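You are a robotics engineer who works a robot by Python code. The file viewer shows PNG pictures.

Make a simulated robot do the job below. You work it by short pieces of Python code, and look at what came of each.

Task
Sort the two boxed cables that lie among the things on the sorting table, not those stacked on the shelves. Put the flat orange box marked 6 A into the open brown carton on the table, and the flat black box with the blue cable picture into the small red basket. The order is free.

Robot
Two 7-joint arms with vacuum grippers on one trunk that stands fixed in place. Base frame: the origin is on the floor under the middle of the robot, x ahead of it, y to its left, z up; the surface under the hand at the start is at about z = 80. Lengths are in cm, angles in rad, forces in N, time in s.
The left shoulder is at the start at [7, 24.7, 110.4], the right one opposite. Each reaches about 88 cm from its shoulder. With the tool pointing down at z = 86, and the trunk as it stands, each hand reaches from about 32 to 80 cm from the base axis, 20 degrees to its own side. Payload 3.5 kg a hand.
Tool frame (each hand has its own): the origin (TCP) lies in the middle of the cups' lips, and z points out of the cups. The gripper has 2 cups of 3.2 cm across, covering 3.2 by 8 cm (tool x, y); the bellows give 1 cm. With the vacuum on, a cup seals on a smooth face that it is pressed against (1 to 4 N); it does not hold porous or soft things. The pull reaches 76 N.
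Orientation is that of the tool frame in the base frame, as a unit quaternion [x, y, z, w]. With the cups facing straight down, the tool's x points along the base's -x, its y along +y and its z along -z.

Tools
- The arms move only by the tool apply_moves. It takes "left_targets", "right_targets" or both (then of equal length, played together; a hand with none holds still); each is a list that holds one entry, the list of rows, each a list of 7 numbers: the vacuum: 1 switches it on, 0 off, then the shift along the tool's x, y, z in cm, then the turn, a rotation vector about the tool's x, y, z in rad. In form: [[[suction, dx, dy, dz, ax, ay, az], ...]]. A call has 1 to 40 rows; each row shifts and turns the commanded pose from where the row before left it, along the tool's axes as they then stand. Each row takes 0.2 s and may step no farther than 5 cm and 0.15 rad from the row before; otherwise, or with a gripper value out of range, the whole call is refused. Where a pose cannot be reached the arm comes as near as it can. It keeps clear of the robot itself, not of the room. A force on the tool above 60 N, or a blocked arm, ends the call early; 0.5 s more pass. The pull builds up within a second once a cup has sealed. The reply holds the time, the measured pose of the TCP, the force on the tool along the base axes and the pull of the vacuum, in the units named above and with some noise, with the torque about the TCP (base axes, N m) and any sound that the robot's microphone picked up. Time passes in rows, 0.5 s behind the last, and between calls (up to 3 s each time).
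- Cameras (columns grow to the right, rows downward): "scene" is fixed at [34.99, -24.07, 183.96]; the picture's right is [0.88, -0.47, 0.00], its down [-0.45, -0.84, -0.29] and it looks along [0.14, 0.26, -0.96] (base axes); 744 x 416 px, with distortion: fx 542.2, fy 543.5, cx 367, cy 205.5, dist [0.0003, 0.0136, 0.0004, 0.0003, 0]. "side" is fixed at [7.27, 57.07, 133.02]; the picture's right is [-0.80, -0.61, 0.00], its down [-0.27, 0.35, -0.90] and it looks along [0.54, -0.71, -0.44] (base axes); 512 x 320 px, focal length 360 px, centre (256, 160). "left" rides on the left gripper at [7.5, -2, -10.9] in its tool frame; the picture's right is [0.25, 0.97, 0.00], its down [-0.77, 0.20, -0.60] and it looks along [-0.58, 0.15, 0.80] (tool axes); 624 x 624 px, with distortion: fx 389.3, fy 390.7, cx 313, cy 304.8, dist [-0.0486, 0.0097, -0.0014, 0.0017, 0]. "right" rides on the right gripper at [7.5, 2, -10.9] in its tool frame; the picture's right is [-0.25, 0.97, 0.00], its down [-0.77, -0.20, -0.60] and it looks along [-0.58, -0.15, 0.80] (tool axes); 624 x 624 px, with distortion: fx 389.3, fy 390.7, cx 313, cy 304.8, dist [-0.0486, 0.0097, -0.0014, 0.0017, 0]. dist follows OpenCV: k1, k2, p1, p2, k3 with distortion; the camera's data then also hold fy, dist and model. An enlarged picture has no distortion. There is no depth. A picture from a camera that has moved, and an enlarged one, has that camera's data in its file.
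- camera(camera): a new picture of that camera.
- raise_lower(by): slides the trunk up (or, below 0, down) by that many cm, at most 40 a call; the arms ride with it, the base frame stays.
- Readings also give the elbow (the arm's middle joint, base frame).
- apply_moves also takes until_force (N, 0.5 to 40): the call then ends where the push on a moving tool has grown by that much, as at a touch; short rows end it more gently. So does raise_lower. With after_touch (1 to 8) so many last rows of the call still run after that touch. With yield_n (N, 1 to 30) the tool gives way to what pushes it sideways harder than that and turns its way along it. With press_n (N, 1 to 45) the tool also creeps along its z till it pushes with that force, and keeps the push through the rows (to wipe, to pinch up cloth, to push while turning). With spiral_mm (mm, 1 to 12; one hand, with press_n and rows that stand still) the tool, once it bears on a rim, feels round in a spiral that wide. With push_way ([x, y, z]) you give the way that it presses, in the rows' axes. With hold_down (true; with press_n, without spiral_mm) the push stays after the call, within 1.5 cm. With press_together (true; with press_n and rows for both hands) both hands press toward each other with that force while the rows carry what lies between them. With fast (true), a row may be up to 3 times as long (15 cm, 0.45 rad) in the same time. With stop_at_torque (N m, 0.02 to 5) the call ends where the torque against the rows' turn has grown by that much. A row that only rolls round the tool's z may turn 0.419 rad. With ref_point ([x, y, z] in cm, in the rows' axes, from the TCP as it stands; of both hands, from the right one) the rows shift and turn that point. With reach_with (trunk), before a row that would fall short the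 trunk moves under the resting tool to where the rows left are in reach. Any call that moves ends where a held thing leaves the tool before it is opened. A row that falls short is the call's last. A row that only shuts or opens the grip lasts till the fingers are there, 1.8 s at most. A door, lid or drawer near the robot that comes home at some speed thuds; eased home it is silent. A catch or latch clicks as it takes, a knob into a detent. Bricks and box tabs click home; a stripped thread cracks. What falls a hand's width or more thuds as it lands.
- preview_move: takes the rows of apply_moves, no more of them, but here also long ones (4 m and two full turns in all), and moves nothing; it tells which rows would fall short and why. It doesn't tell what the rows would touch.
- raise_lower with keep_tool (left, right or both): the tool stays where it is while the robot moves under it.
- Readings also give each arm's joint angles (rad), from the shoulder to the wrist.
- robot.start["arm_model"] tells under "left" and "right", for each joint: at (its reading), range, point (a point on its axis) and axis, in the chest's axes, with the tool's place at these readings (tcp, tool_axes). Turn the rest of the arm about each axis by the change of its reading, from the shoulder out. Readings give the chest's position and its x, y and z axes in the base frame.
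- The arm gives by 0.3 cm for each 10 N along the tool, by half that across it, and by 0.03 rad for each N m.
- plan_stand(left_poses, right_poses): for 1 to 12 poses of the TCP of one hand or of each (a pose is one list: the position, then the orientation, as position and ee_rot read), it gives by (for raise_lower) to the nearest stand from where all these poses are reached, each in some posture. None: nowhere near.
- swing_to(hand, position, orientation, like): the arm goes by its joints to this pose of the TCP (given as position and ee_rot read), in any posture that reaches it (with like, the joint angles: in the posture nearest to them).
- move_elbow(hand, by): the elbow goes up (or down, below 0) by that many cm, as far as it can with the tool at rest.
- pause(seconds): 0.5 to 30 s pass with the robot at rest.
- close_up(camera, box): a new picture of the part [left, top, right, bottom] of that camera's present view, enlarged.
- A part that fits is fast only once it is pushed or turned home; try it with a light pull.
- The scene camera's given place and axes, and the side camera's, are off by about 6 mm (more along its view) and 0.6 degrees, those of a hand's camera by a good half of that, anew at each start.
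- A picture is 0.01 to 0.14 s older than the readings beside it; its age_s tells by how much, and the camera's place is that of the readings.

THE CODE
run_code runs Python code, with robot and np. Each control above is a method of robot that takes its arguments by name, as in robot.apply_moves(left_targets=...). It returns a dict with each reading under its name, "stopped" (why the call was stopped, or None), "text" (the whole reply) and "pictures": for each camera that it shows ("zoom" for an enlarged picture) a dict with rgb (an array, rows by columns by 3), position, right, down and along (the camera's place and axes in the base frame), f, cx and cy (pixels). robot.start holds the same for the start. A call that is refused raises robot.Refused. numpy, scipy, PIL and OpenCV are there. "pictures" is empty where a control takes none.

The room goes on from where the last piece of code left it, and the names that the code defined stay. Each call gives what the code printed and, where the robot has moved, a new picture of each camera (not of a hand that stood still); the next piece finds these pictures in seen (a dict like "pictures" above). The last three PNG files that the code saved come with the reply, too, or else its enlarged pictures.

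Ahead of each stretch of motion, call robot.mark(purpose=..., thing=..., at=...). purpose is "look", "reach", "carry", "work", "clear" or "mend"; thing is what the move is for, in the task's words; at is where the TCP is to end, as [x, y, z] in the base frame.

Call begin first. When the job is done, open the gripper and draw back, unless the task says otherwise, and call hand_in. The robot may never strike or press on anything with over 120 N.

Request:
begin()

```text
The code runs in /workdir/runs/start0.
clock: 0.0
left_position: [56.36, 9.33, 115.02]
left_ee_rot: [0.0, 1.0, 0.0, 0.0]
left_contact_force: [0.2, 0.0, 0.7]
left_moment: [0.01, 0.0, -0.04]
left_pull: 0.1
left_joint angles: [2.679, -0.101, 0.37, 1.401, 0.26, -1.264, 0.126]
left_elbow: [25.63, 19.98, 140.94]
right_position: [50.44, -38.61, 114.47]
right_ee_rot: [0.0, 1.0, 0.0, 0.0]
right_contact_force: [-0.5, 0.9, 0.7]
right_moment: [0.02, -0.02, 0.01]
right_pull: 0.0
right_joint angles: [2.864, 0.147, -0.195, 1.662, 0.218, -1.169, -0.431]
right_elbow: [19.31, -30.57, 143.28]
trunk travel left (down, up): [-60.0, 24.0]
chest position: [-0.0, 0.01, 110.49]
chest axes: [[1.0, -0.0002, -0.0001], [0.0002, 1.0, 0.0001], [0.0001, -0.0001, 1.0]]
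at 0 s; pictures: scene, right, left, side
```

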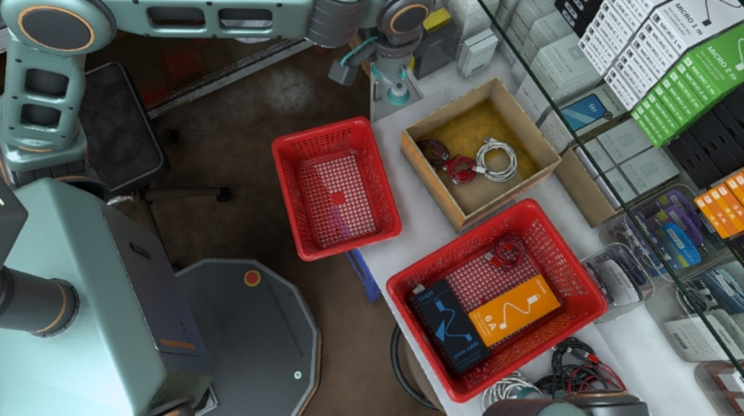

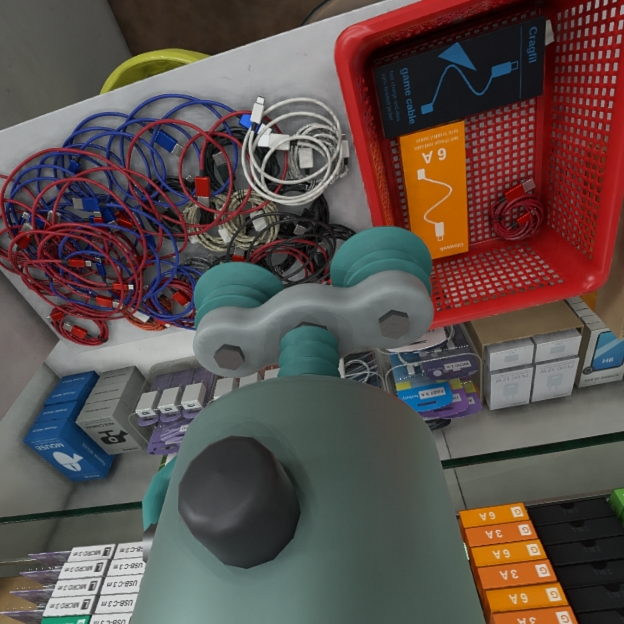

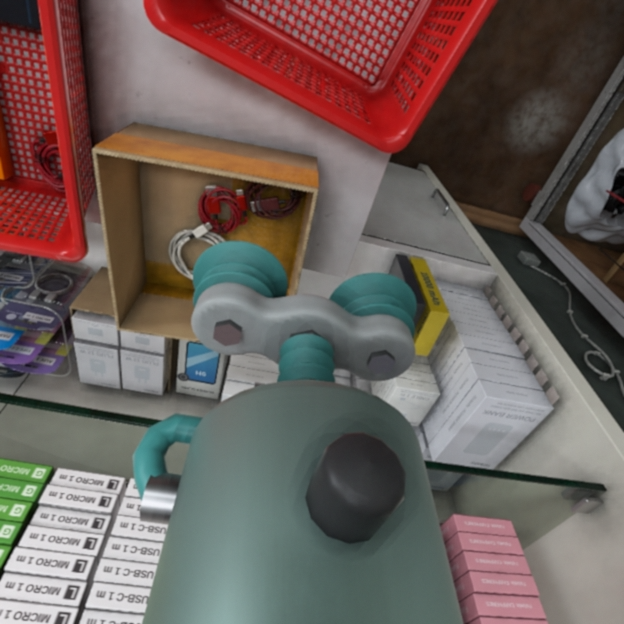

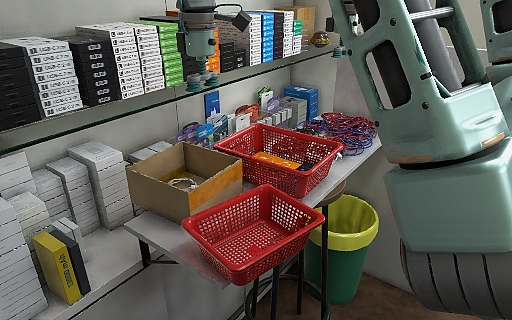

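```python
import json
print(robot.start.keys())
for k,p in robot.start['pictures'].items():
    print(k,{a:(b if a!='rgb' else b.shape) for a,b in p.items()})
print(robot.start['arm_model'])
from PIL import Image
Z={}
def zoom(cam,box,name):
    r=robot.close_up(camera=cam,box=box)
    p=r['pictures']['zoom']; Z[name]=p
    Image.fromarray(np.asarray(p['rgb']).astype(np.uint8)).save(name+'.png')
    print(name,{a:(b if a!='rgb' else b.shape) for a,b in p.items()})
    return p
zoom('scene',[380,190,620,410],'s_big')
zoom('right',[330,0,624,294],'r_big')
zoom('scene',[260,60,580,280],'s_tgt')
```

```text
dict_keys(['stopped', 'text', 'clock', 'left_position', 'left_ee_rot', 'left_contact_force', 'left_moment', 'left_pull', 'left_joint angles', 'left_elbow', 'right_position', 'right_ee_rot', 'right_contact_force', 'right_moment', 'right_pull', 'right_joint angles', 'right_elbow', 'trunk travel left (down, up)', 'chest position', 'chest axes', 'pictures', 'arm_model'])
scene {'position': array([ 34.99, -24.07, 183.96]), 'right': array([ 0.8824, -0.4705,  0.    ]), 'down': array([-0.4497, -0.8433, -0.2944]), 'along': array([ 0.1385,  0.2597, -0.9557]), 'f': 542.2, 'cx': 367.0, 'cy': 205.5, 'fy': 543.5, 'dist': array([0.0003, 0.0136, 0.0004, 0.0003, 0.    ]), 'model': 'radial', 'age_s': 0.069, 'rgb': (416, 744, 3)}
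right {'position': array([ 42.91, -36.8 , 125.32]), 'right': array([ 2.532e-01,  9.674e-01, -4.000e-04]), 'down': array([ 0.7712, -0.2015,  0.6038]), 'along': array([ 0.5841, -0.1533, -0.7971]), 'f': 389.3, 'cx': 313.0, 'cy': 304.8, 'fy': 390.7, 'dist': array([-0.0486,  0.0097, -0.0014,  0.0017,  0.    ]), 'model': 'radial', 'age_s': 0.044, 'rgb': (624, 624, 3)}
left {'position': array([ 48.83,   7.45, 125.81]), 'right': array([-2.511e-01,  9.680e-01,  2.000e-04]), 'down': array([0.7717, 0.2001, 0.6036]), 'along': array([ 0.5842,  0.1517, -0.7972]), 'f': 389.3, 'cx': 313.0, 'cy': 304.8, 'fy': 390.7, 'dist': array([-0.0486,  0.0097, -0.0014,  0.0017,  0.    ]), 'model': 'radial', 'age_s': 0.038, 'rgb': (624, 624, 3)}
side {'position': array([  7.27,  57.07, 133.02]), 'right': array([-0.796 , -0.6052,  0.    ]), 'down': array([-0.2674,  0.3517, -0.8971]), 'along': array([ 0.543 , -0.7141, -0.4419]), 'f': 359.6, 'cx': 256.0, 'cy': 160.0, 'age_s': 0.035, 'rgb': (320, 512, 3)}
{'left': {'at': [2.67838, -0.10053, 0.37018, 1.40185, 0.26023, -1.26275, 0.12654], 'range': [[-1.15192, 2.96706], [-0.40143, 2.56563], [-2.56563, 2.56563], [0.03491, 2.51327], [-1.46608, 1.46608], [-2.00713, 2.00713], [-3.00197, 3.00197]], 'point': [[6.98, 17.43, 0.01], [6.98, 24.68, 0.01], [11.75, 23.61, 9.55], [25.4, 19.98, 30.41], [48.9, 10.34, 25.88], [56.24, 9.41, 23.52], [56.24, 9.41, 18.02]], 'axis': [[0.0, -1.0, 0.0001], [-0.8947, 0.0, 0.4467], [-0.4444, 0.1002, -0.8902], [0.3655, 0.9275, -0.078], [0.3006, -0.0382, 0.953], [-0.1264, -0.992, 0.0001], [-0.0002, 0.0001, 1.0]], 'slides': [False, False, False, False, False, False, False], 'tcp': [56.24, 9.41, 4.52], 'tool_axes': [[-1.0, 0.0003, -0.0002], [0.0003, 1.0, -0.0001], [0.0002, -0.0001, -1.0]]}, 'right': {'at': [2.86321, 0.14731, -0.19618, 1.66138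, 0.21869, -1.16902, -0.43127], 'range': [[-1.15192, 2.96706], [-0.40143, 2.56563], [-2.56563, 2.56563], [0.03491, 2.51327], [-1.46608, 1.46608], [-2.00713, 2.00713], [-3.00197, 3.00197]], 'point': [[6.98, -17.41, 0.01], [6.98, -24.66, 0.01], [9.9, -26.23, 10.2], [19.6, -30.5, 33.07], [43.92, -35.58, 26.15], [50.42, -38.58, 23.12], [50.42, -38.58, 17.62]], 'axis': [[0.0, -1.0, 0.0001], [0.9616, 0.0, -0.2746], [0.2717, -0.1467, 0.9512], [0.2269, 0.9702, 0.0848], [-0.3551, 0.1635, -0.9204], [-0.4183, -0.9083, 0.0], [0.0001, -0.0001, -1.0]], 'slides': [False, False, False, False, False, False, False], 'tcp': [50.42, -38.58, 4.12], 'tool_axes': [[-1.0, 0.0002, -0.0001], [0.0002, 1.0, -0.0001], [0.0001, -0.0001, -1.0]]}}
s_big {'position': array([ 34.99, -24.07, 183.96]), 'right': array([ 0.8824, -0.4705,  0.    ]), 'down': array([-0.4497, -0.8433, -0.2944]), 'along': array([ 0.1385,  0.2597, -0.9557]), 'f': 1030.5, 'cx': 119.4, 'cy': 29.3, 'age_s': 0.069, 'rgb': (417, 744, 3)}
r_big {'position': array([ 42.91, -36.8 , 125.32]), 'right': array([ 2.532e-01,  9.674e-01, -4.000e-04]), 'down': array([ 0.7712, -0.2015,  0.6038]), 'along': array([ 0.5841, -0.1533, -0.7971]), 'f': 791.2, 'cx': -34.6, 'cy': 644.4, 'age_s': 0.044, 'rgb': (624, 624, 3)}
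s_tgt {'position': array([ 34.99, -24.07, 183.96]), 'right': array([ 0.8824, -0.4705,  0.    ]), 'down': array([-0.4497, -0.8433, -0.2944]), 'along': array([ 0.1385,  0.2597, -0.9557]), 'f': 1030.1, 'cx': 271.4, 'cy': 275.7, 'age_s': 0.069, 'rgb': (417, 744, 3)}
at 0 s; pictures: s_big.png, r_big.png, s_tgt.png
```

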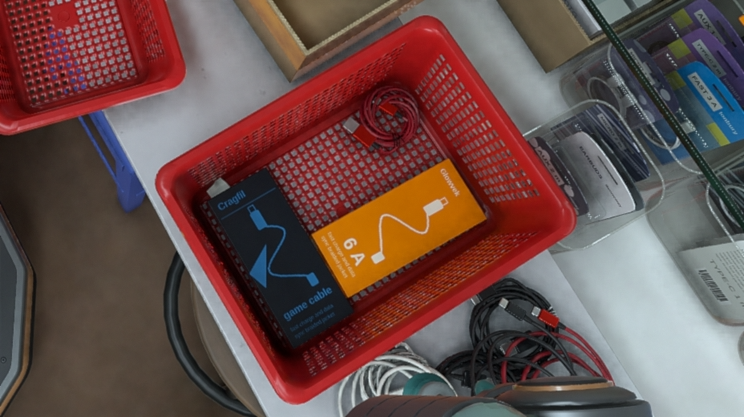

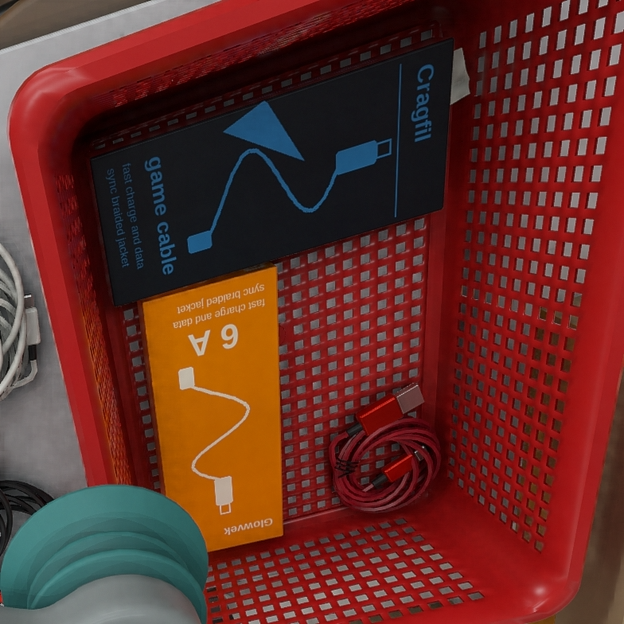

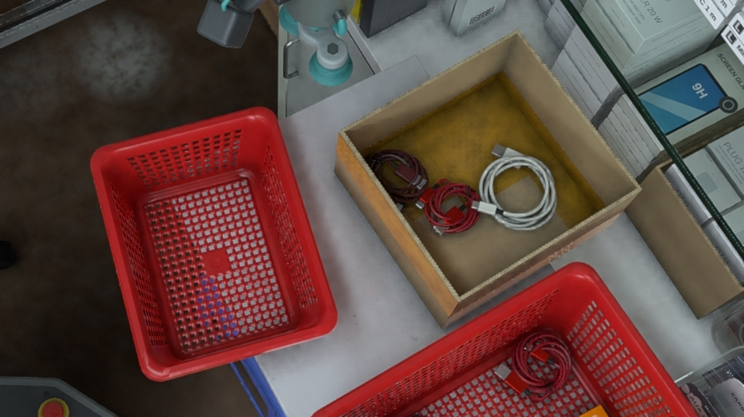

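```python
import cv2
def ray(p,u,v):
    fx=p['f']; fy=p.get('fy',fx)
    if 'dist' in p and p['dist'] is not None:
        K=np.array([[fx,0,p['cx']],[0,fy,p['cy']],[0,0,1]])
        x,y=cv2.undistortPoints(np.array([[[u,v]]],float),K,np.array(p['dist'],float))[0,0]
    else:
        x=(u-p['cx'])/fx; y=(v-p['cy'])/fy
    d=x*np.array(p['right'])+y*np.array(p['down'])+np.array(p['along'])
    return np.array(p['position'],float), d/np.linalg.norm(d)
def onz(p,u,v,z):
    o,d=ray(p,u,v); return o+d*(z-o[2])/d[2]
def tri(*obs):
    A=np.zeros((3,3));b=np.zeros(3);R=[]
    for p,u,v in obs:
        o,d=ray(p,u,v);M=np.eye(3)-np.outer(d,d);A+=M;b+=M@o;R.append((o,M))
    X=np.linalg.solve(A,b)
    return np.round(X,2),[round(float(np.linalg.norm(M@(X-o))),2) for o,M in R]
def proj(p,X):
    X=np.atleast_2d(np.array(X,float))-np.array(p['position'])
    c=np.stack([X@np.array(p['right']),X@np.array(p['down']),X@np.array(p['along'])],1)
    fx=p['f']; fy=p.get('fy',fx)
    K=np.array([[fx,0,p['cx']],[0,fy,p['cy']],[0,0,1]])
    d=np.array(p['dist'],float) if 'dist' in p else np.zeros(5)
    return cv2.projectPoints(c,np.zeros(3),np.zeros(3),K,d)[0][:,0]
sb,rb=Z['s_big'],Z['r_big']
for n,a,b in [('or far-left',(449,159),(283,535)),('or near-left',(312,235),(276,265)),('or near-right',(349,298),(143,300)),
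  ('bl',(269,168),(443,209)),('bl',(209,201),(454,38)),('bl',(354,313),(113,305)),('bl',(293,348),(92,159)),
  ('plug or',(378,258),(186,378)),('plug bl',(312,279),(200,242))]:
    print(n,tri((sb,*a),(rb,*b)))
zoom('side',[120,110,360,300],'d_all')
zoom('left',[60,0,420,360],'l_cart')
zoom('side',[170,170,340,290],'d_small')
```

```text
or far-left (array([ 72.78, -23.54,  80.29]), [0.3, 0.3])
or near-left (array([ 56.29, -23.6 ,  80.62]), [0.47, 0.47])
or near-right (array([ 56.48, -30.45,  79.85]), [0.49, 0.49])
bl (array([ 55.55, -15.99,  81.81]), [0.59, 0.59])
bl (array([ 48.63, -16.17,  82.03]), [0.59, 0.59])
bl (array([ 56.43, -31.97,  79.12]), [0.39, 0.39])
bl (array([ 49.12, -32.01,  80.9 ]), [0.44, 0.44])
plug or (array([ 61.27, -28.54,  79.63]), [0.34, 0.34])
plug bl (array([ 54.19, -27.27,  80.4 ]), [0.41, 0.41])
d_all {'position': array([  7.27,  57.07, 133.02]), 'right': array([-0.796 , -0.6052,  0.    ]), 'down': array([-0.2674,  0.3517, -0.8971]), 'along': array([ 0.543 , -0.7141, -0.4419]), 'f': 605.6, 'cx': 282.9, 'cy': 84.2, 'age_s': 0.035, 'rgb': (320, 512, 3)}
l_cart {'position': array([ 48.83,   7.45, 125.81]), 'right': array([-2.511e-01,  9.680e-01,  2.000e-04]), 'down': array([0.7717, 0.2001, 0.6036]), 'along': array([ 0.5842,  0.1517, -0.7972]), 'f': 648.8, 'cx': 441.5, 'cy': 528.5, 'age_s': 0.038, 'rgb': (624, 624, 3)}
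d_small {'position': array([  7.27,  57.07, 133.02]), 'right': array([-0.796 , -0.6052,  0.    ]), 'down': array([-0.2674,  0.3517, -0.8971]), 'along': array([ 0.543 , -0.7141, -0.4419]), 'f': 958.9, 'cx': 258.7, 'cy': -26.7, 'age_s': 0.035, 'rgb': (320, 512, 3)}
at 0 s; pictures: d_all.png, l_cart.png, d_small.png
```

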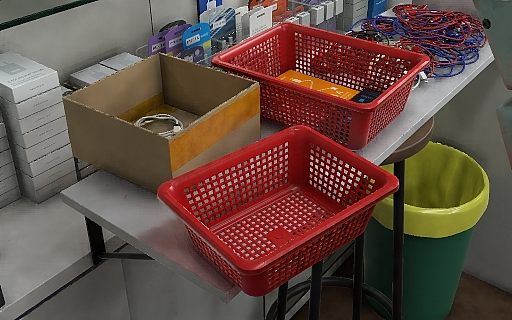

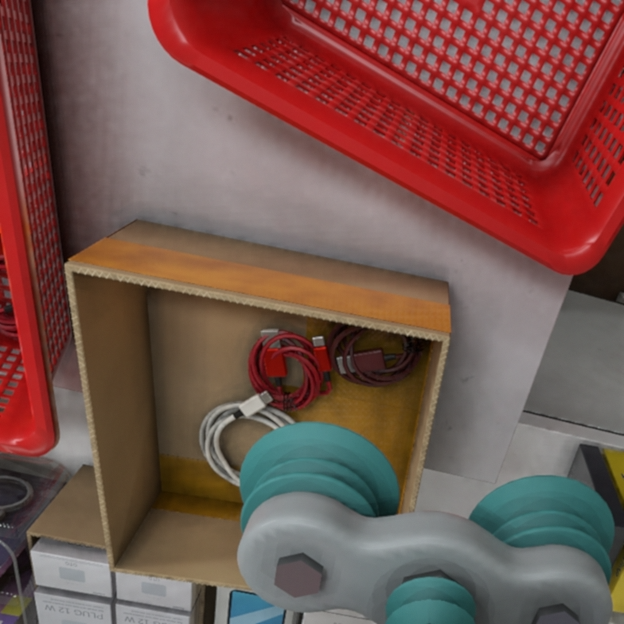

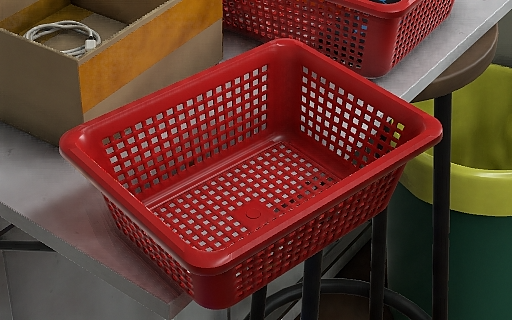

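```python
zoom('scene',[400,265,580,385],'s_box')
zoom('right',[360,10,560,210],'r_box')
zoom('side',[240,135,320,185],'d_box')
```

```text
s_box {'position': array([ 34.99, -24.07, 183.96]), 'right': array([ 0.8824, -0.4705,  0.    ]), 'down': array([-0.4497, -0.8433, -0.2944]), 'along': array([ 0.1385,  0.2597, -0.9557]), 'f': 1888.5, 'cx': -56.0, 'cy': -206.5, 'age_s': 0.069, 'rgb': (417, 744, 3)}
r_box {'position': array([ 42.91, -36.8 , 125.32]), 'right': array([ 2.532e-01,  9.674e-01, -4.000e-04]), 'down': array([ 0.7712, -0.2015,  0.6038]), 'along': array([ 0.5841, -0.1533, -0.7971]), 'f': 1160.5, 'cx': -138.9, 'cy': 906.2, 'age_s': 0.044, 'rgb': (624, 624, 3)}
d_box {'position': array([  7.27,  57.07, 133.02]), 'right': array([-0.796 , -0.6052,  0.    ]), 'down': array([-0.2674,  0.3517, -0.8971]), 'along': array([ 0.543 , -0.7141, -0.4419]), 'f': 2301.4, 'cx': 102.4, 'cy': 160.0, 'age_s': 0.035, 'rgb': (320, 512, 3)}
at 0 s; pictures: s_box.png, r_box.png, d_box.png
```

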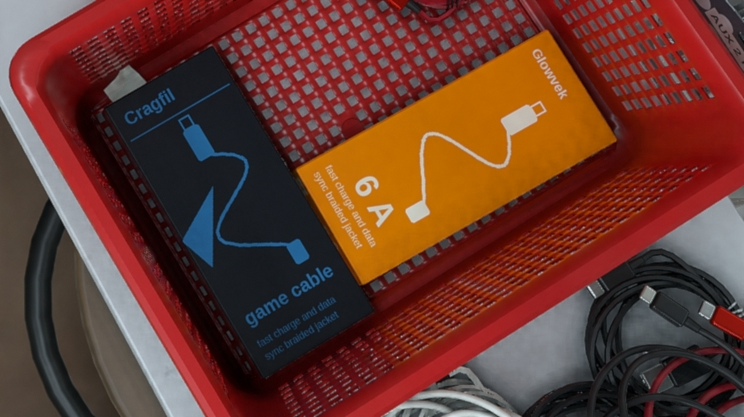

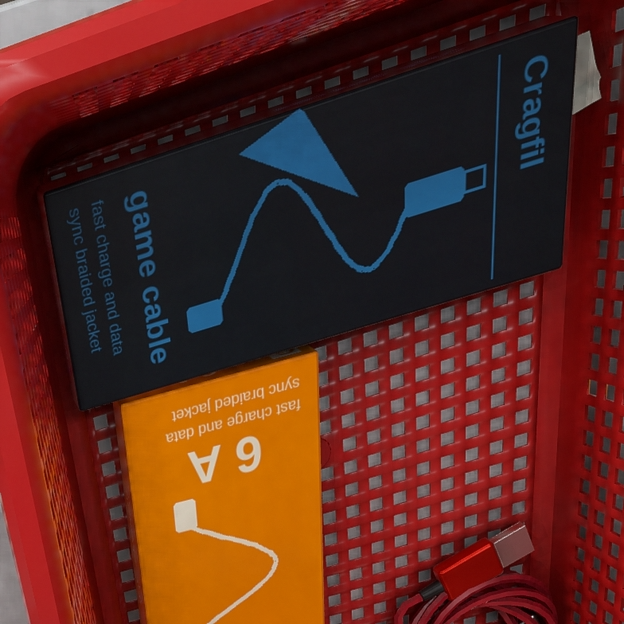

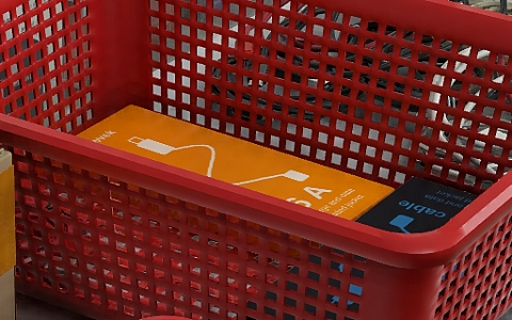

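```python
zoom('scene',[385,70,575,240],'s_cart')
zoom('scene',[255,105,425,275],'s_small')
zoom('side',[115,130,255,230],'d_cart')
```

```text
s_cart {'position': array([ 34.99, -24.07, 183.96]), 'right': array([ 0.8824, -0.4705,  0.    ]), 'down': array([-0.4497, -0.8433, -0.2944]), 'along': array([ 0.1385,  0.2597, -0.9557]), 'f': 1333.0, 'cx': 94.3, 'cy': 332.3, 'age_s': 0.069, 'rgb': (417, 744, 3)}
s_small {'position': array([ 34.99, -24.07, 183.96]), 'right': array([ 0.8824, -0.4705,  0.    ]), 'down': array([-0.4497, -0.8433, -0.2944]), 'along': array([ 0.1385,  0.2597, -0.9557]), 'f': 1332.4, 'cx': 438.3, 'cy': 246.4, 'age_s': 0.069, 'rgb': (417, 744, 3)}
d_cart {'position': array([  7.27,  57.07, 133.02]), 'right': array([-0.796 , -0.6052,  0.    ]), 'down': array([-0.2674,  0.3517, -0.8971]), 'along': array([ 0.543 , -0.7141, -0.4419]), 'f': 1150.7, 'cx': 483.2, 'cy': 96.0, 'age_s': 0.035, 'rgb': (320, 512, 3)}
at 0 s; pictures: s_cart.png, s_small.png, d_cart.png
```

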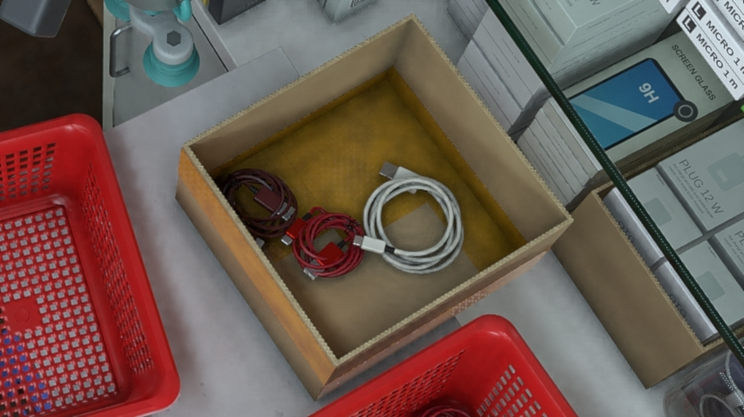

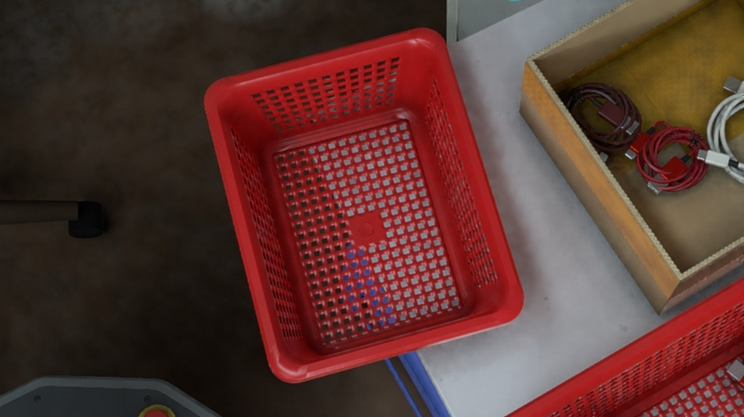

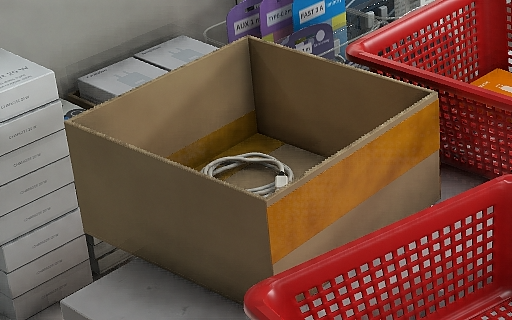

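```python
zoom('left',[130,0,510,200],'l_small')
zoom('side',[150,0,270,110],'d_grip')
zoom('scene',[320,20,440,120],'s_grip')
```

```text
l_small {'position': array([ 48.83,   7.45, 125.81]), 'right': array([-2.511e-01,  9.680e-01,  2.000e-04]), 'down': array([0.7717, 0.2001, 0.6036]), 'along': array([ 0.5842,  0.1517, -0.7972]), 'f': 617.7, 'cx': 301.8, 'cy': 536.8, 'age_s': 0.038, 'rgb': (624, 624, 3)}
d_grip {'position': array([  7.27,  57.07, 133.02]), 'right': array([-0.796 , -0.6052,  0.    ]), 'down': array([-0.2674,  0.3517, -0.8971]), 'along': array([ 0.543 , -0.7141, -0.4419]), 'f': 1046.1, 'cx': 389.8, 'cy': 465.5, 'age_s': 0.035, 'rgb': (320, 512, 3)}
s_grip {'position': array([ 34.99, -24.07, 183.96]), 'right': array([ 0.8824, -0.4705,  0.    ]), 'down': array([-0.4497, -0.8433, -0.2944]), 'along': array([ 0.1385,  0.2597, -0.9557]), 'f': 2266.2, 'cx': 317.7, 'cy': 773.3, 'age_s': 0.069, 'rgb': (417, 744, 3)}
at 0 s; pictures: l_small.png, d_grip.png, s_grip.png
```

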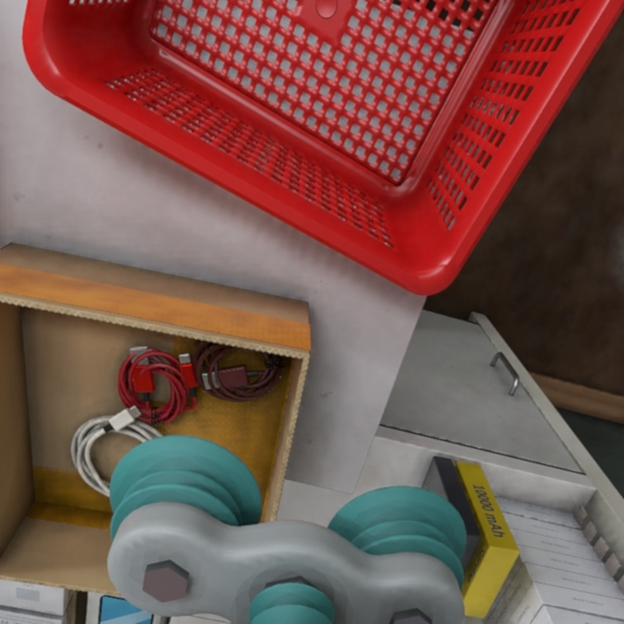

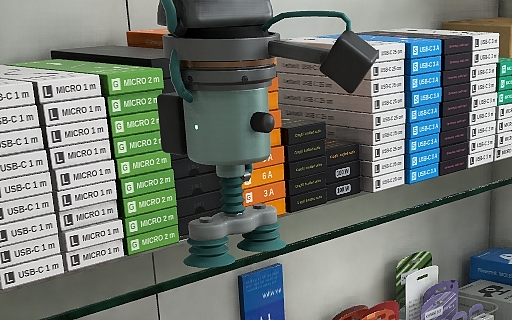

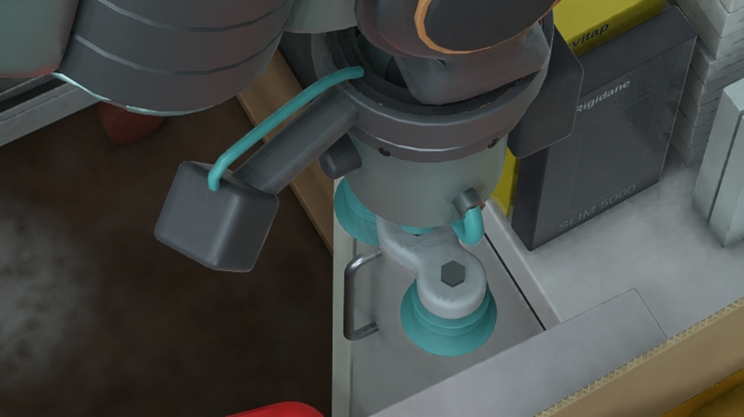

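```python
from scipy.optimize import least_squares
from scipy.spatial.transform import Rotation as Rot
camof=lambda n:{'s':'scene','r':'right','l':'left','d':'side'}[n[0]]
obs={
'O1':[('s_box',296,168),('r_box',316,350)],
'O2':[('s_box',361,285),('r_box',121,403),('d_box',395,189)],
'O3':[('s_box',548,30),('r_big',283,536)],
'O4':[('s_box',617,140),('d_box',131,105)],
'Op':[('s_box',417,211),('r_box',186,515),('d_box',296,176)],
'OP':[('s_box',519,120),('r_big',224,491),('d_box',155,147)],
'B1':[('s_box',212,46),('r_box',561,267)],
'B2':[('s_box',105,108),('r_box',577,16)],
'B3':[('s_box',265,377),('r_box',46,194)],
'B4':[('s_box',375,312),('r_box',80,410),('d_box',413,178)],
'Bp':[('s_box',297,251),('r_box',205,316),('d_box',401,222)],
'Bt1':[('s_box',213,186),('r_box',358,196)],
'Bt2':[('s_box',182,240),('r_box',302,109)],
'Bt3':[('s_box',213,267),('r_box',240,154)],
'C1':[('s_cart',184,146),('l_cart',448,337),('d_cart',268,201)],
'C2':[('s_cart',337,364),('l_cart',68,266),('d_cart',437,94)],
'C3':[('s_cart',571,219),('l_cart',111,570),('d_cart',249,37)],
'C4':[('s_cart',413,15),('d_cart',67,121)],
'C1b':[('s_cart',176,197),('l_cart',449,283)],
'C2b':[('s_cart',317,401),('l_cart',137,220)],
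'C3i':[('l_cart',160,493),('d_cart',258,132)],
'T1':[('s_cart',283,46),('l_cart',499,484),('d_cart',61,301)],
'Wplug':[('s_cart',373,244),('l_cart',251,406),('d_cart',282,181)],
'Sc':[('s_small',366,229),('l_small',326,7),('d_small',253,213)],
'cupR':[('s_grip',448.5,312),('d_grip',261,246)],
'cupL':[('d_grip',209,262)],
}
known={'cupR':[56.36,6.93,115.02],'cupL':[56.36,11.73,115.02]}
cams=['scene','side','left','right']
def adj(p,c):
    R=Rot.from_rotvec(c[3:]).as_matrix(); q=dict(p)
    q['position']=np.array(p['position'])+c[:3]
    for k in('right','down','along'): q[k]=R@np.array(p[k])
    return q
def BA(obs,known,extra=None):
    names=[n for n in obs if n not in known]
    X0=np.array([tri(*[(Z[a],u,v) for a,u,v in obs[n]])[0] for n in names])
    def res(x):
        C=x[:24].reshape(4,6);P=dict(zip(names,x[24:].reshape(-1,3)));P.update(known);r=[]
        for i,c in enumerate(cams):
            s=1 if i<2 else .55
            r+=list(C[i,:3]/(.45*s))+list(C[i,3:]/(.007*s))
        for n,o in obs.items():
            for a,u,v in o:
                r+=list((proj(adj(Z[a],C[cams.index(camof(a))]),P[n])[0]-[u,v])/(1.5 if n not in known else 3))
        if extra: r+=extra(P)
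        return np.array(r)
    s=least_squares(res,np.r_[np.zeros(24),X0.ravel()],loss='soft_l1')
    return s.x[:24].reshape(4,6),dict(zip(names,s.x[24:].reshape(-1,3))),s
def ex(P):
    r=[]
    for g in (['O1','O2','O3','O4','Op','OP'],['B1','B2','B3','B4','Bp','Bt1','Bt2','Bt3'],['C1','C2','C3','C4']):
        z=np.array([P[n][2] for n in g]); r+=list((z-z.mean())/.3)
    return r
C,P,s=BA(obs,known,ex)
np.set_printoptions(precision=3,suppress=True,linewidth=150)
print(C,s.cost)
for n in P: print(n,P[n].round(2),[ (proj(adj(Z[a],C[cams.index(camof(a))]),P[n])[0]-[u,v]).round(1).tolist() for a,u,v in obs[n]])
A=lambda n: adj(Z[n],C[cams.index(camof(n))])
```

```text
[[-0.095 -0.059  0.066 -0.001  0.002  0.   ]
 [ 0.125  0.158  0.001  0.002  0.001 -0.002]
 [-0.307 -0.04   0.173 -0.001  0.002  0.001]
 [ 0.559  0.089  0.028  0.001 -0.002 -0.001]] 9.355790383635702
O1 [ 56.12 -23.79  82.04] [[-0.4, 1.0], [0.5, 0.5]]
O2 [ 56.05 -30.52  82.23] [[0.9, -0.2], [0.1, -0.4], [0.3, 0.1]]
O3 [ 71.99 -23.84  82.32] [[-0.1, -0.3], [-0.3, -0.1]]
O4 [ 72.   -30.54  82.24] [[0.0, -0.0], [0.0, -0.0]]
Op [ 60.59 -28.68  82.3 ] [[0.1, 0.2], [0.1, -0.1], [-0.2, 0.1]]
OP [ 67.98 -27.17  82.29] [[0.2, -0.6], [-0.2, -0.0], [0.4, 0.1]]
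B1 [ 55.48 -16.05  82.35] [[0.3, -0.0], [0.0, -0.1]]
B2 [ 48.68 -16.23  82.34] [[-0.6, 0.4], [0.1, 0.3]]
B3 [ 49.15 -32.08  82.38] [[-0.9, 0.3], [0.1, 0.5]]
B4 [ 55.91 -31.97  82.3 ] [[-0.4, -0.5], [-0.3, 0.1], [0.1, -0.2]]
Bp [ 53.96 -27.48  82.38] [[0.8, 0.1], [0.1, -0.5], [-0.2, 0.0]]
Bt1 [ 51.73 -22.49  82.36] [[-0.3, 0.1], [0.0, 0.1]]
Bt2 [ 48.92 -24.14  82.34] [[0.5, -0.2], [-0.0, -0.3]]
Bt3 [ 49.62 -26.07  82.42] [[-0.3, -0.2], [-0.2, 0.1]]
C1 [61.34 11.12 90.44] [[0.2, 0.1], [0.2, -0.2], [-0.1, -0.2]]
C2 [62.7  -9.24 90.41] [[-0.3, -0.1], [-0.4, -0.2], [-1.0, 0.1]]
C3 [84.03 -7.9  90.53] [[-0.0, 0.9], [0.5, 0.2], [-0.2, -0.3]]
C4 [82.82 12.49 90.54] [[0.2, -0.4], [0.4, 0.4]]
C1b [61.4  11.28 80.04] [[0.1, -0.1], [0.0, -0.1]]
C2b [62.72 -9.5  79.98] [[-0.8, 0.5], [-0.1, 0.7]]
C3i [84.08 -7.9  80.49] [[-0.1, -0.2], [-0.2, -0.1]]
T1 [76.47 19.47 79.94] [[-1.7, -0.5], [-2.5, 0.6], [-0.0, 0.4]]
Wplug [72.96 -0.69 82.36] [[0.5, 0.1], [0.9, 0.2], [0.9, -0.1]]
Sc [45.35  8.   80.12] [[2.3, -0.1], [0.3, -1.0], [-0.7, 0.1]]
at 0 s; pictures: none, as the robot has not moved
```

```python
def ortho(p,z,xr,yr,s=20):
    xs=np.arange(xr[1],xr[0],-1/s); ys=np.arange(yr[1],yr[0],-1/s)
    X,Y=np.meshgrid(xs,ys,indexing='ij')
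    uv=proj(p,np.stack([X.ravel(),Y.ravel(),np.full(X.size,z)],1)).reshape(*X.shape,2).astype(np.float32)
    im=cv2.remap(np.asarray(p['rgb']).astype(np.uint8),uv[...,0],uv[...,1],cv2.INTER_CUBIC)
    im=im.copy()
    for x in range(int(np.ceil(xr[0]/5)*5),int(xr[1])+1,5):
        r=int((xr[1]-x)*s); cv2.line(im,(0,r),(im.shape[1],r),(0,255,255),1); cv2.putText(im,str(x),(2,r-2),0,.45,(255,255,0),1)
    for y in range(int(np.ceil(yr[0]/5)*5),int(yr[1])+1,5):
        c=int((yr[1]-y)*s); cv2.line(im,(c,0),(c,im.shape[0]),(0,255,255),1); cv2.putText(im,str(y),(c+2,12),0,.45,(255,255,0),1)
    return im
Image.fromarray(ortho(A('s_small'),80.3,(30,62),(-10,26),22)).save('o_small.png')
Image.fromarray(ortho(A('s_cart'),81,(58,88),(-13,17),24)).save('o_cart.png')
# rim corners
ss,ds,ls=A('s_small'),A('d_small'),A('l_small')
print('small rim', tri((ss,440,33),(ds,61,143),(ls,440,290)), tri((ss,520,316),(ds,288,39),(ls,35,80)), tri((ss,208,87),(ds,205,270)), tri((ss,277,378),(ds,442,130)))
da=A('d_all');sb=A('s_big')
print('big rim', tri((sb,436,19),(da,212,59)), tri((sb,158,176),(da,370,110)), tri((sb,288,401),(da,430,58)), tri((sb,576,223),(da,284,22)))
print('table edge',[onz(sb,u,v,80).round(1) for u,v in [(104,112),(150,196),(262,410)]], onz(ds,168,303,80))
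print(proj(ls,[[50,17,80]]))
```

```text
small rim (array([56.79, 17.71, 87.79]), [0.36, 0.05, 0.37]) (array([51.78, -5.61, 87.94]), [0.39, 0.22, 0.52]) (array([38.75, 21.72, 88.14]), [0.07, 0.07]) (array([33.53, -1.49, 88.12]), [0.1, 0.1])
big rim (array([ 75.39, -12.08,  90.2 ]), [0.03, 0.03]) (array([ 44.62, -12.83,  90.02]), [0.21, 0.21]) (array([ 45.26, -34.98,  90.36]), [0.08, 0.08]) (array([ 76.1 , -34.09,  90.25]), [0.17, 0.17])
table edge [array([44.1, -3.1, 80. ]), array([ 44.2, -12.9,  80. ]), array([ 43.9, -35.7,  80. ])] [44.361 19.481 80.   ]
[[443.064 146.99 ]]
at 0 s; pictures: o_small.png, o_cart.png
```

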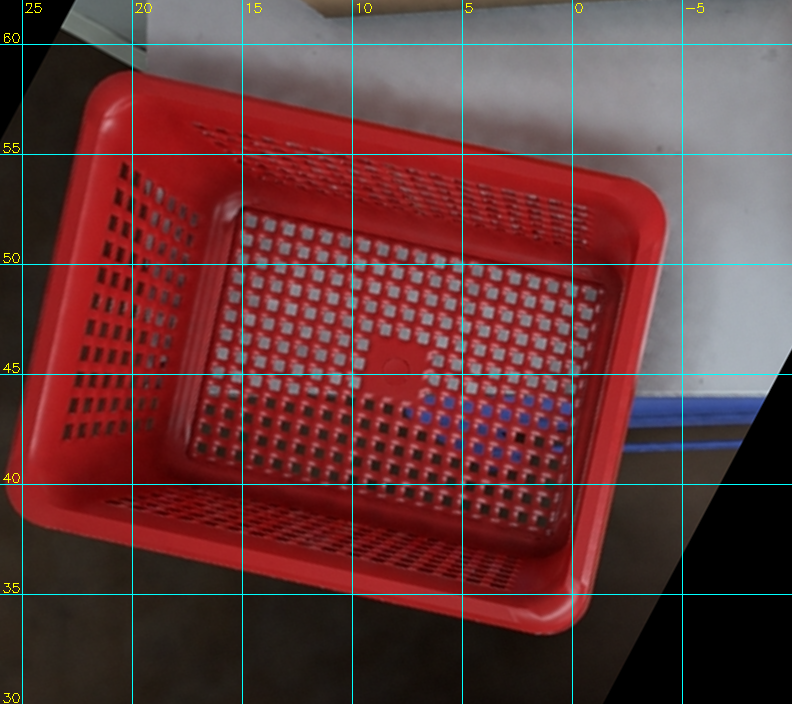

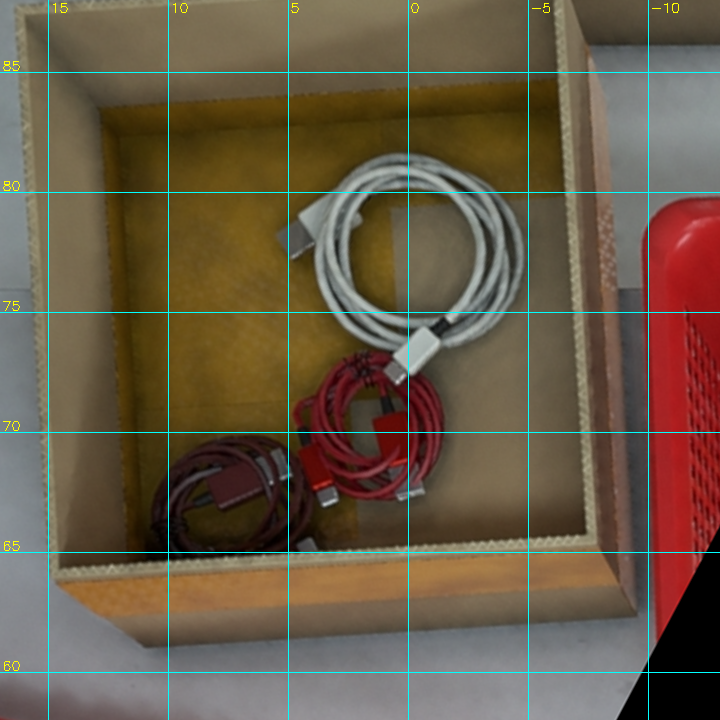

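```python
dg,sg=A('d_grip'),A('s_grip')
L=robot.start['pictures']['left']
print('cam centre',proj(dg,L['position']),proj(sg,L['position']))
for h in (1.4,):
    cs=np.array([L['position']+a*h*L['right']+b*h*L['down']+c*L['along'] for a in(-1,1) for b in(-1,1) for c in(0,-2.8)])
    print(np.c_[cs,proj(dg,cs),proj(sg,cs)].round(1))
# glass edge
S0=adj(robot.start['pictures']['scene'],C[0]);D0=adj(robot.start['pictures']['side'],C[1]);L0=adj(L,C[2]);R0=adj(robot.start['pictures']['right'],C[3])
for z in (100,105,108,110,115):
    print(z,onz(S0,560,115,z).round(1),onz(S0,700,313,z).round(1),onz(L0,100,415,z).round(1),onz(R0,560,446,z).round(1),onz(D0,100,118,z).round(1))
zoom('left',[160,160,320,290],'l_coil')
zoom('scene',[410,125,530,195],'s_coil')
zoom('side',[205,0,275,50],'d_cam')
```

```text
cam centre [[338.864  84.852]] [[232.657 225.388]]
[[ 48.1   5.8 125.  366.1  98.1 237.4 294.9]
 [ 46.5   5.4 127.2 392.4  59.1 189.8 292. ]
 [ 50.3   6.4 126.7 331.6  66.5 293.3 218.4]
 [ 48.6   6.  128.9 356.9  26.7 247.  212.5]
 [ 47.4   8.5 125.  346.5 104.  173.7 232.2]
 [ 45.8   8.1 127.2 373.2  63.6 124.1 227. ]
 [ 49.6   9.1 126.7 310.6  71.1 227.9 155.3]
 [ 47.9   8.7 128.9 336.3  29.8 179.5 147. ]]
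100 [ 83.5  -2.7 100. ] [ 83.6 -40.3 100. ] [ 87.9  -6.4 100. ] [ 89.5 -19.  100. ] [ 96.8   9.2 100. ]
105 [ 80.6  -3.9 105. ] [ 80.7 -39.3 105. ] [ 80.3  -3.7 105. ] [ 80.4 -22.5 105. ] [ 83.2  16.5 105. ]
108 [ 78.9  -4.7 108. ] [ 79.  -38.8 108. ] [ 75.8  -2.2 108. ] [ 75.  -24.6 108. ] [ 75.1  20.8 108. ]
110 [ 77.7  -5.2 110. ] [ 77.8 -38.4 110. ] [ 72.8  -1.1 110. ] [ 71.3 -26.  110. ] [ 69.7  23.7 110. ]
115 [ 74.8  -6.5 115. ] [ 74.9 -37.4 115. ] [ 65.2   1.6 115. ] [ 62.3 -29.5 115. ] [ 56.2  31.  115. ]
l_coil {'position': array([ 48.83,   7.45, 125.81]), 'right': array([-0.251,  0.968,  0.   ]), 'down': array([0.772, 0.2  , 0.604]), 'along': array([ 0.584,  0.152, -0.797]), 'f': 1496.2, 'cx': 597.0, 'cy': 621.1, 'age_s': 0.038, 'rgb': (624, 624, 3)}
s_coil {'position': array([ 34.99, -24.07, 183.96]), 'right': array([ 0.882, -0.47 ,  0.   ]), 'down': array([-0.45 , -0.843, -0.294]), 'along': array([ 0.139,  0.26 , -0.956]), 'f': 3237.3, 'cx': -242.8, 'cy': 479.3, 'age_s': 0.069, 'rgb': (417, 744, 3)}
d_cam {'position': array([  7.27,  57.07, 133.02]), 'right': array([-0.796, -0.605,  0.   ]), 'down': array([-0.267,  0.352, -0.897]), 'along': array([ 0.543, -0.714, -0.442]), 'f': 2301.4, 'cx': 358.4, 'cy': 1024.0, 'age_s': 0.035, 'rgb': (320, 512, 3)}
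at 0 s; pictures: l_coil.png, s_coil.png, d_cam.png
```

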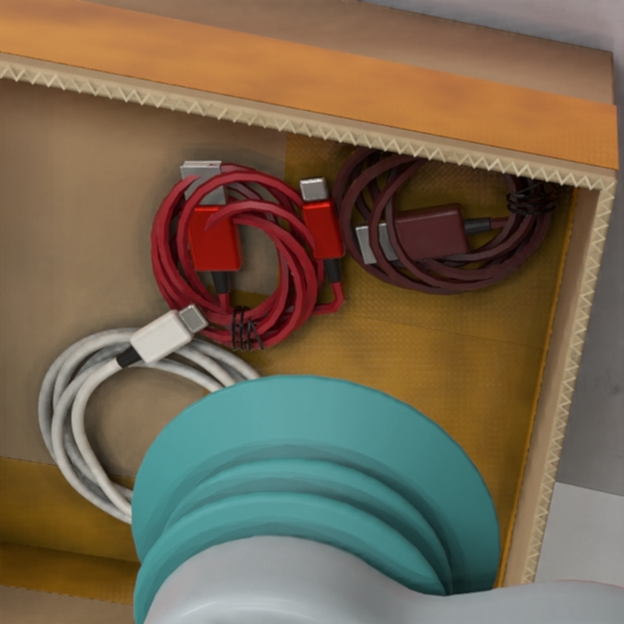

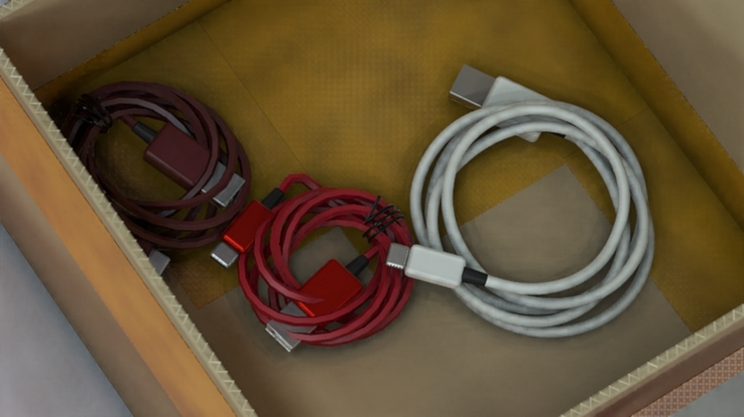

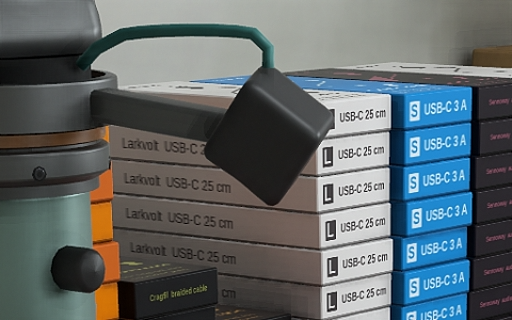

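```python
lc,sc=A('l_coil'),A('s_coil')
for n,a,b in [('dark plug',(428,233),(177,153)),('dark metal',(376,243),(223,185)),('dark tie',(530,195),(92,112)),('red tie',(246,327),(381,217)),('red small plug',(322,228),(249,225)),('red big plug',(214,240),(332,288)),('white plug',(160,338),(435,266)),('white tip',(192,319),(398,256))]:
    print(n,tri((lc,*a),(sc,*b)))
def qyaw(deg): return (Rot.from_euler('z',deg,degrees=True)*Rot.from_quat([0,1,0,0]))
def pose(p,deg): return list(map(float,p))+qyaw(deg).as_quat().tolist()
for p,d in [((52.3,-24.1,82.3),1.6),((47.4,7.5,82.4),-11.5),((47.4,7.5,96),-11.5),((64,-27.2,82.2),-90),((64,-27.2,96),-90),((69,2,96),3.8),((69,2,84),3.8),((68,1,96),3.8)]:
    print(p,robot.plan_stand(right_poses=[pose(p,d)])['text'])
```

```text
dark plug (array([67.43,  6.95, 82.11]), [0.02, 0.02])
dark metal (array([68.47,  5.42, 81.38]), [0.01, 0.01])
dark tie (array([65.72,  9.75, 81.63]), [0.08, 0.08])
red tie (array([72.51,  1.84, 81.36]), [0.12, 0.12])
red small plug (array([68.45,  3.72, 81.38]), [0.06, 0.06])
red big plug (array([69.81,  0.48, 81.19]), [0.08, 0.08])
white plug (array([72.96, -0.71, 82.29]), [0.0, 0.0])
white tip (array([72.09,  0.21, 82.19]), [0.0, 0.0])
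(52.3, -24.1, 82.3) by: 0.0
(47.4, 7.5, 82.4) by: 0.0
(47.4, 7.5, 96) by: 0.0
(64, -27.2, 82.2) by: -10.0
(64, -27.2, 96) by: 0.0
(69, 2, 96) by: None
(69, 2, 84) by: None
(68, 1, 96) by: None
at 0 s; pictures: scene, side
```

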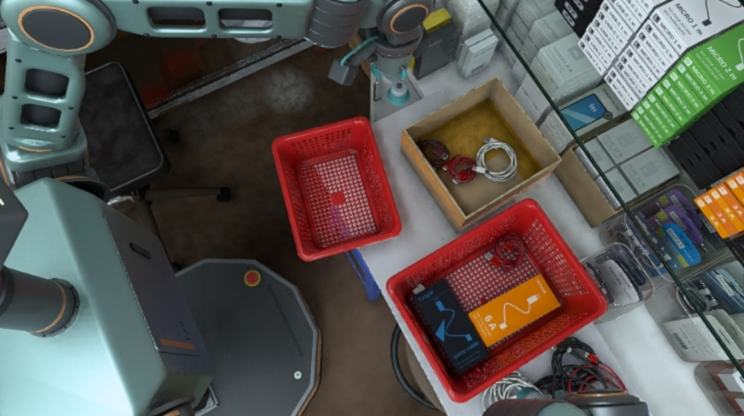

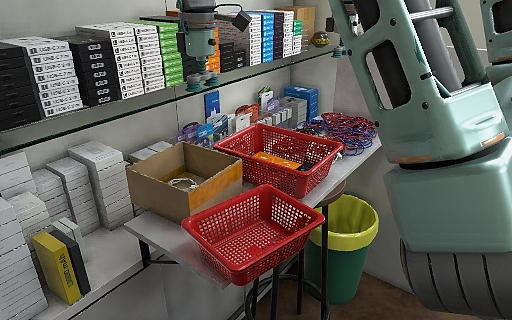

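```python
AM=robot.start['arm_model']
def fk(h,q,cz=110.49):
    m=AM[h];T=np.eye(4);pts=[]
    for i in range(7):
        a=np.array(m['axis'][i]);a=a/np.linalg.norm(a);p=np.array(m['point'][i])
        pts.append(T[:3,:3]@p+T[:3,3]+[0,0,cz])
        R=Rot.from_rotvec(a*(q[i]-m['at'][i])).as_matrix();M=np.eye(4);M[:3,:3]=R;M[:3,3]=p-R@p;T=T@M
    return T[:3,:3]@np.array(m['tcp'])+T[:3,3]+[0,0,cz], T[:3,:3]@np.array(m['tool_axes']).T, np.array(pts)
def ik(h,p,R,cz=110.49,n=12,q0=None):
    m=AM[h];lo,hi=np.array(m['range']).T;best=[]
    rng=np.random.default_rng(0)
    for k in range(n):
        q=np.array(m['at'] if q0 is None else q0) if k==0 else rng.uniform(lo,hi)
        def r(q):
            P_,R_,_=fk(h,q,cz);return np.r_[P_-p,30*Rot.from_matrix(R_@R.T).as_rotvec()]
        s=least_squares(r,np.clip(q,lo+.021,hi-.021),bounds=(lo+.02,hi-.02),max_nfev=80)
        best.append((round(float(np.linalg.norm(s.fun)),2),s.x.round(2).tolist()))
    return sorted(best,key=lambda t:t[0])[:2]
for h,p,d in [('right',(69,2,96),3.8),('right',(69,2,84),3.8),('right',(66,-2,84),3.8),('right',(64,-27.2,82.2),-90),('left',(64,-27.2,82.2),-90),('left',(52.3,-24.1,82.3),0)]:
    for cz in (110.5,100):
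        print(h,p,cz,ik(h,np.array(p),qyaw(d).as_matrix(),cz,5))
for p,d in [((66,-2,84),3.8),((66,-2,96),3.8),((67,-5,96),3.8),((67,-5,84),-90),((70,-4,84),-90),((69,2,84),-90),((69,2,84),90),((64,-27.2,82.2),90),((64,-27.2,82.2),-90)]:
    print(p,d,robot.plan_stand(right_poses=[pose(p,d)])['text'])
```

```text
right (69, 2, 96) 110.5 [(0.0, [1.97, -0.38, 0.13, 0.63, -0.07, -1.31, 0.4]), (8.53, [1.17, -0.35, 2.55, 0.88, -0.47, 1.99, -2.98])]
right (69, 2, 96) 100 [(0.0, [1.96, -0.36, 0.15, 0.3, -0.19, -1.64, 0.51]), (12.03, [1.36, -0.38, 2.55, 0.76, -0.48, 1.99, -2.98])]
right (69, 2, 84) 110.5 [(0.0, [1.67, -0.38, -0.16, 0.4, -0.56, -1.21, 0.83]), (0.0, [1.56, -0.35, -0.16, 0.2, -0.66, -1.31, 0.93])]
right (69, 2, 84) 100 [(0.0, [1.95, -0.38, 0.16, 0.64, 0.04, -1.29, 0.31]), (0.0, [1.84, -0.35, -0.03, 0.43, -0.62, -1.36, 0.88])]
right (66, -2, 84) 110.5 [(0.0, [1.63, -0.37, -0.77, 0.3, -1.36, -0.76, 1.52]), (1.23, [1.95, -0.23, 0.45, 1.05, 0.48, -0.83, -0.06])]
right (66, -2, 84) 100 [(1.02, [2.14, -0.23, 0.43, 1.06, 0.45, -1.01, -0.03]), (7.84, [1.62, -0.38, -2.55, 0.05, -1.45, 1.1, 1.97])]
right (64, -27.2, 82.2) 110.5 [(0.01, [2.02, 0.21, 0.33, 1.32, 0.5, -0.66, 1.21]), (5.0, [1.44, -0.07, -2.54, 0.06, -1.45, 0.98, -2.98])]
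right (64, -27.2, 82.2) 100 [(0.0, [2.22, 0.19, 0.29, 1.36, 0.52, -0.83, 1.2]), (7.31, [1.48, 0.19, -2.55, 0.06, 1.45, 1.99, -0.33])]
left (64, -27.2, 82.2) 110.5 [(13.36, [1.63, -0.38, 1.29, 0.76, 1.11, -0.22, -1.91]), (13.36, [1.63, -0.38, 1.29, 0.76, 1.11, -0.22, -1.91])]
left (64, -27.2, 82.2) 100 [(13.24, [1.91, -0.38, 1.11, 0.86, 0.98, -0.56, -1.7]), (13.24, [1.91, -0.38, 1.11, 0.86, 0.98, -0.56, -1.7])]
left (52.3, -24.1, 82.3) 110.5 [(7.06, [1.59, -0.38, 1.47, 0.94, 1.34, -0.06, -0.24]), (10.17, [0.7, -0.38, 2.16, 1.34, -0.73, 1.99, -2.8])]
left (52.3, -24.1, 82.3) 100 [(7.01, [1.89, -0.38, 1.36, 1.02, 1.28, -0.4, -0.1]), (13.32, [0.78, -0.38, 2.2, 1.43, -0.67, 1.99, -2.74])]
(66, -2, 84) 3.8 by: 0.0
(66, -2, 96) 3.8 by: 0.0
(67, -5, 96) 3.8 by: 0.0
(67, -5, 84) -90 by: 0.0
(70, -4, 84) -90 by: None
(69, 2, 84) -90 by: None
(69, 2, 84) 90 by: None
(64, -27.2, 82.2) 90 by: -10.0
(64, -27.2, 82.2) -90 by: -10.0
at 0 s; pictures: scene, side
```

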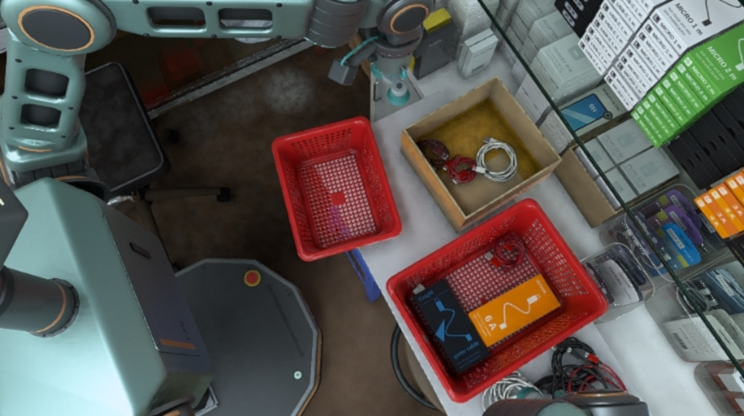

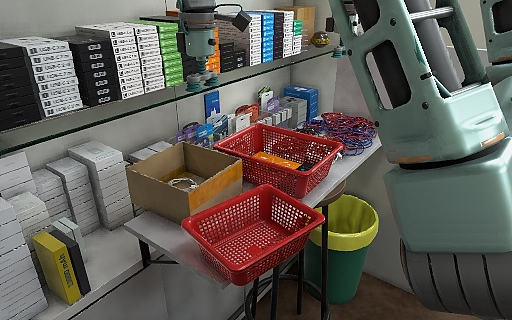

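```python
def rows_from(p0,R0,poses,vac):
    rows=[];p=np.array(p0,float);R=R0
    for i,(q,Q) in enumerate(poses):
        v=vac[i] if hasattr(vac,'__len__') else vac
        rows.append([float(v)]+R.inv().apply(np.array(q)-p).tolist()+(R.inv()*Q).as_rotvec().tolist());p=np.array(q,float);R=Q
    return rows
st=robot.start
pr,Rr=np.array(st['right_position']),Rot.from_quat(st['right_ee_rot'])
pl,Rl=np.array(st['left_position']),Rot.from_quat(st['left_ee_rot'])
def prev(wr,lp=(50,33,115),ld=0):
    rr=rows_from(pr,Rr,[(p,qyaw(d)) for p,d in wr],0)
    rl=rows_from(pl,Rl,[(lp,qyaw(ld))]*len(wr),0)
    r=robot.preview_move(left_targets=[rl],right_targets=[rr]);print(r['text']);return r
r=prev([((52.3,-24.1,95),1.6),((52.3,-24.1,82.2),1.6),((52.3,-24.1,95),1.6),((47.4,7.5,95),-11.5),((47.4,7.5,82.3),-11.5),((47.4,7.5,95),-11.5),((64,-27.2,95),-90),((64,-27.2,82),-90),((64,-27.2,95),-90),((69,2,95),3.8),((69,2,84),3.8)])
print(r.keys())
```

```text
every row is in reach
dict_keys(['stopped', 'text', 'every row is in reach', 'pictures'])
at 0 s; pictures: scene, side
```

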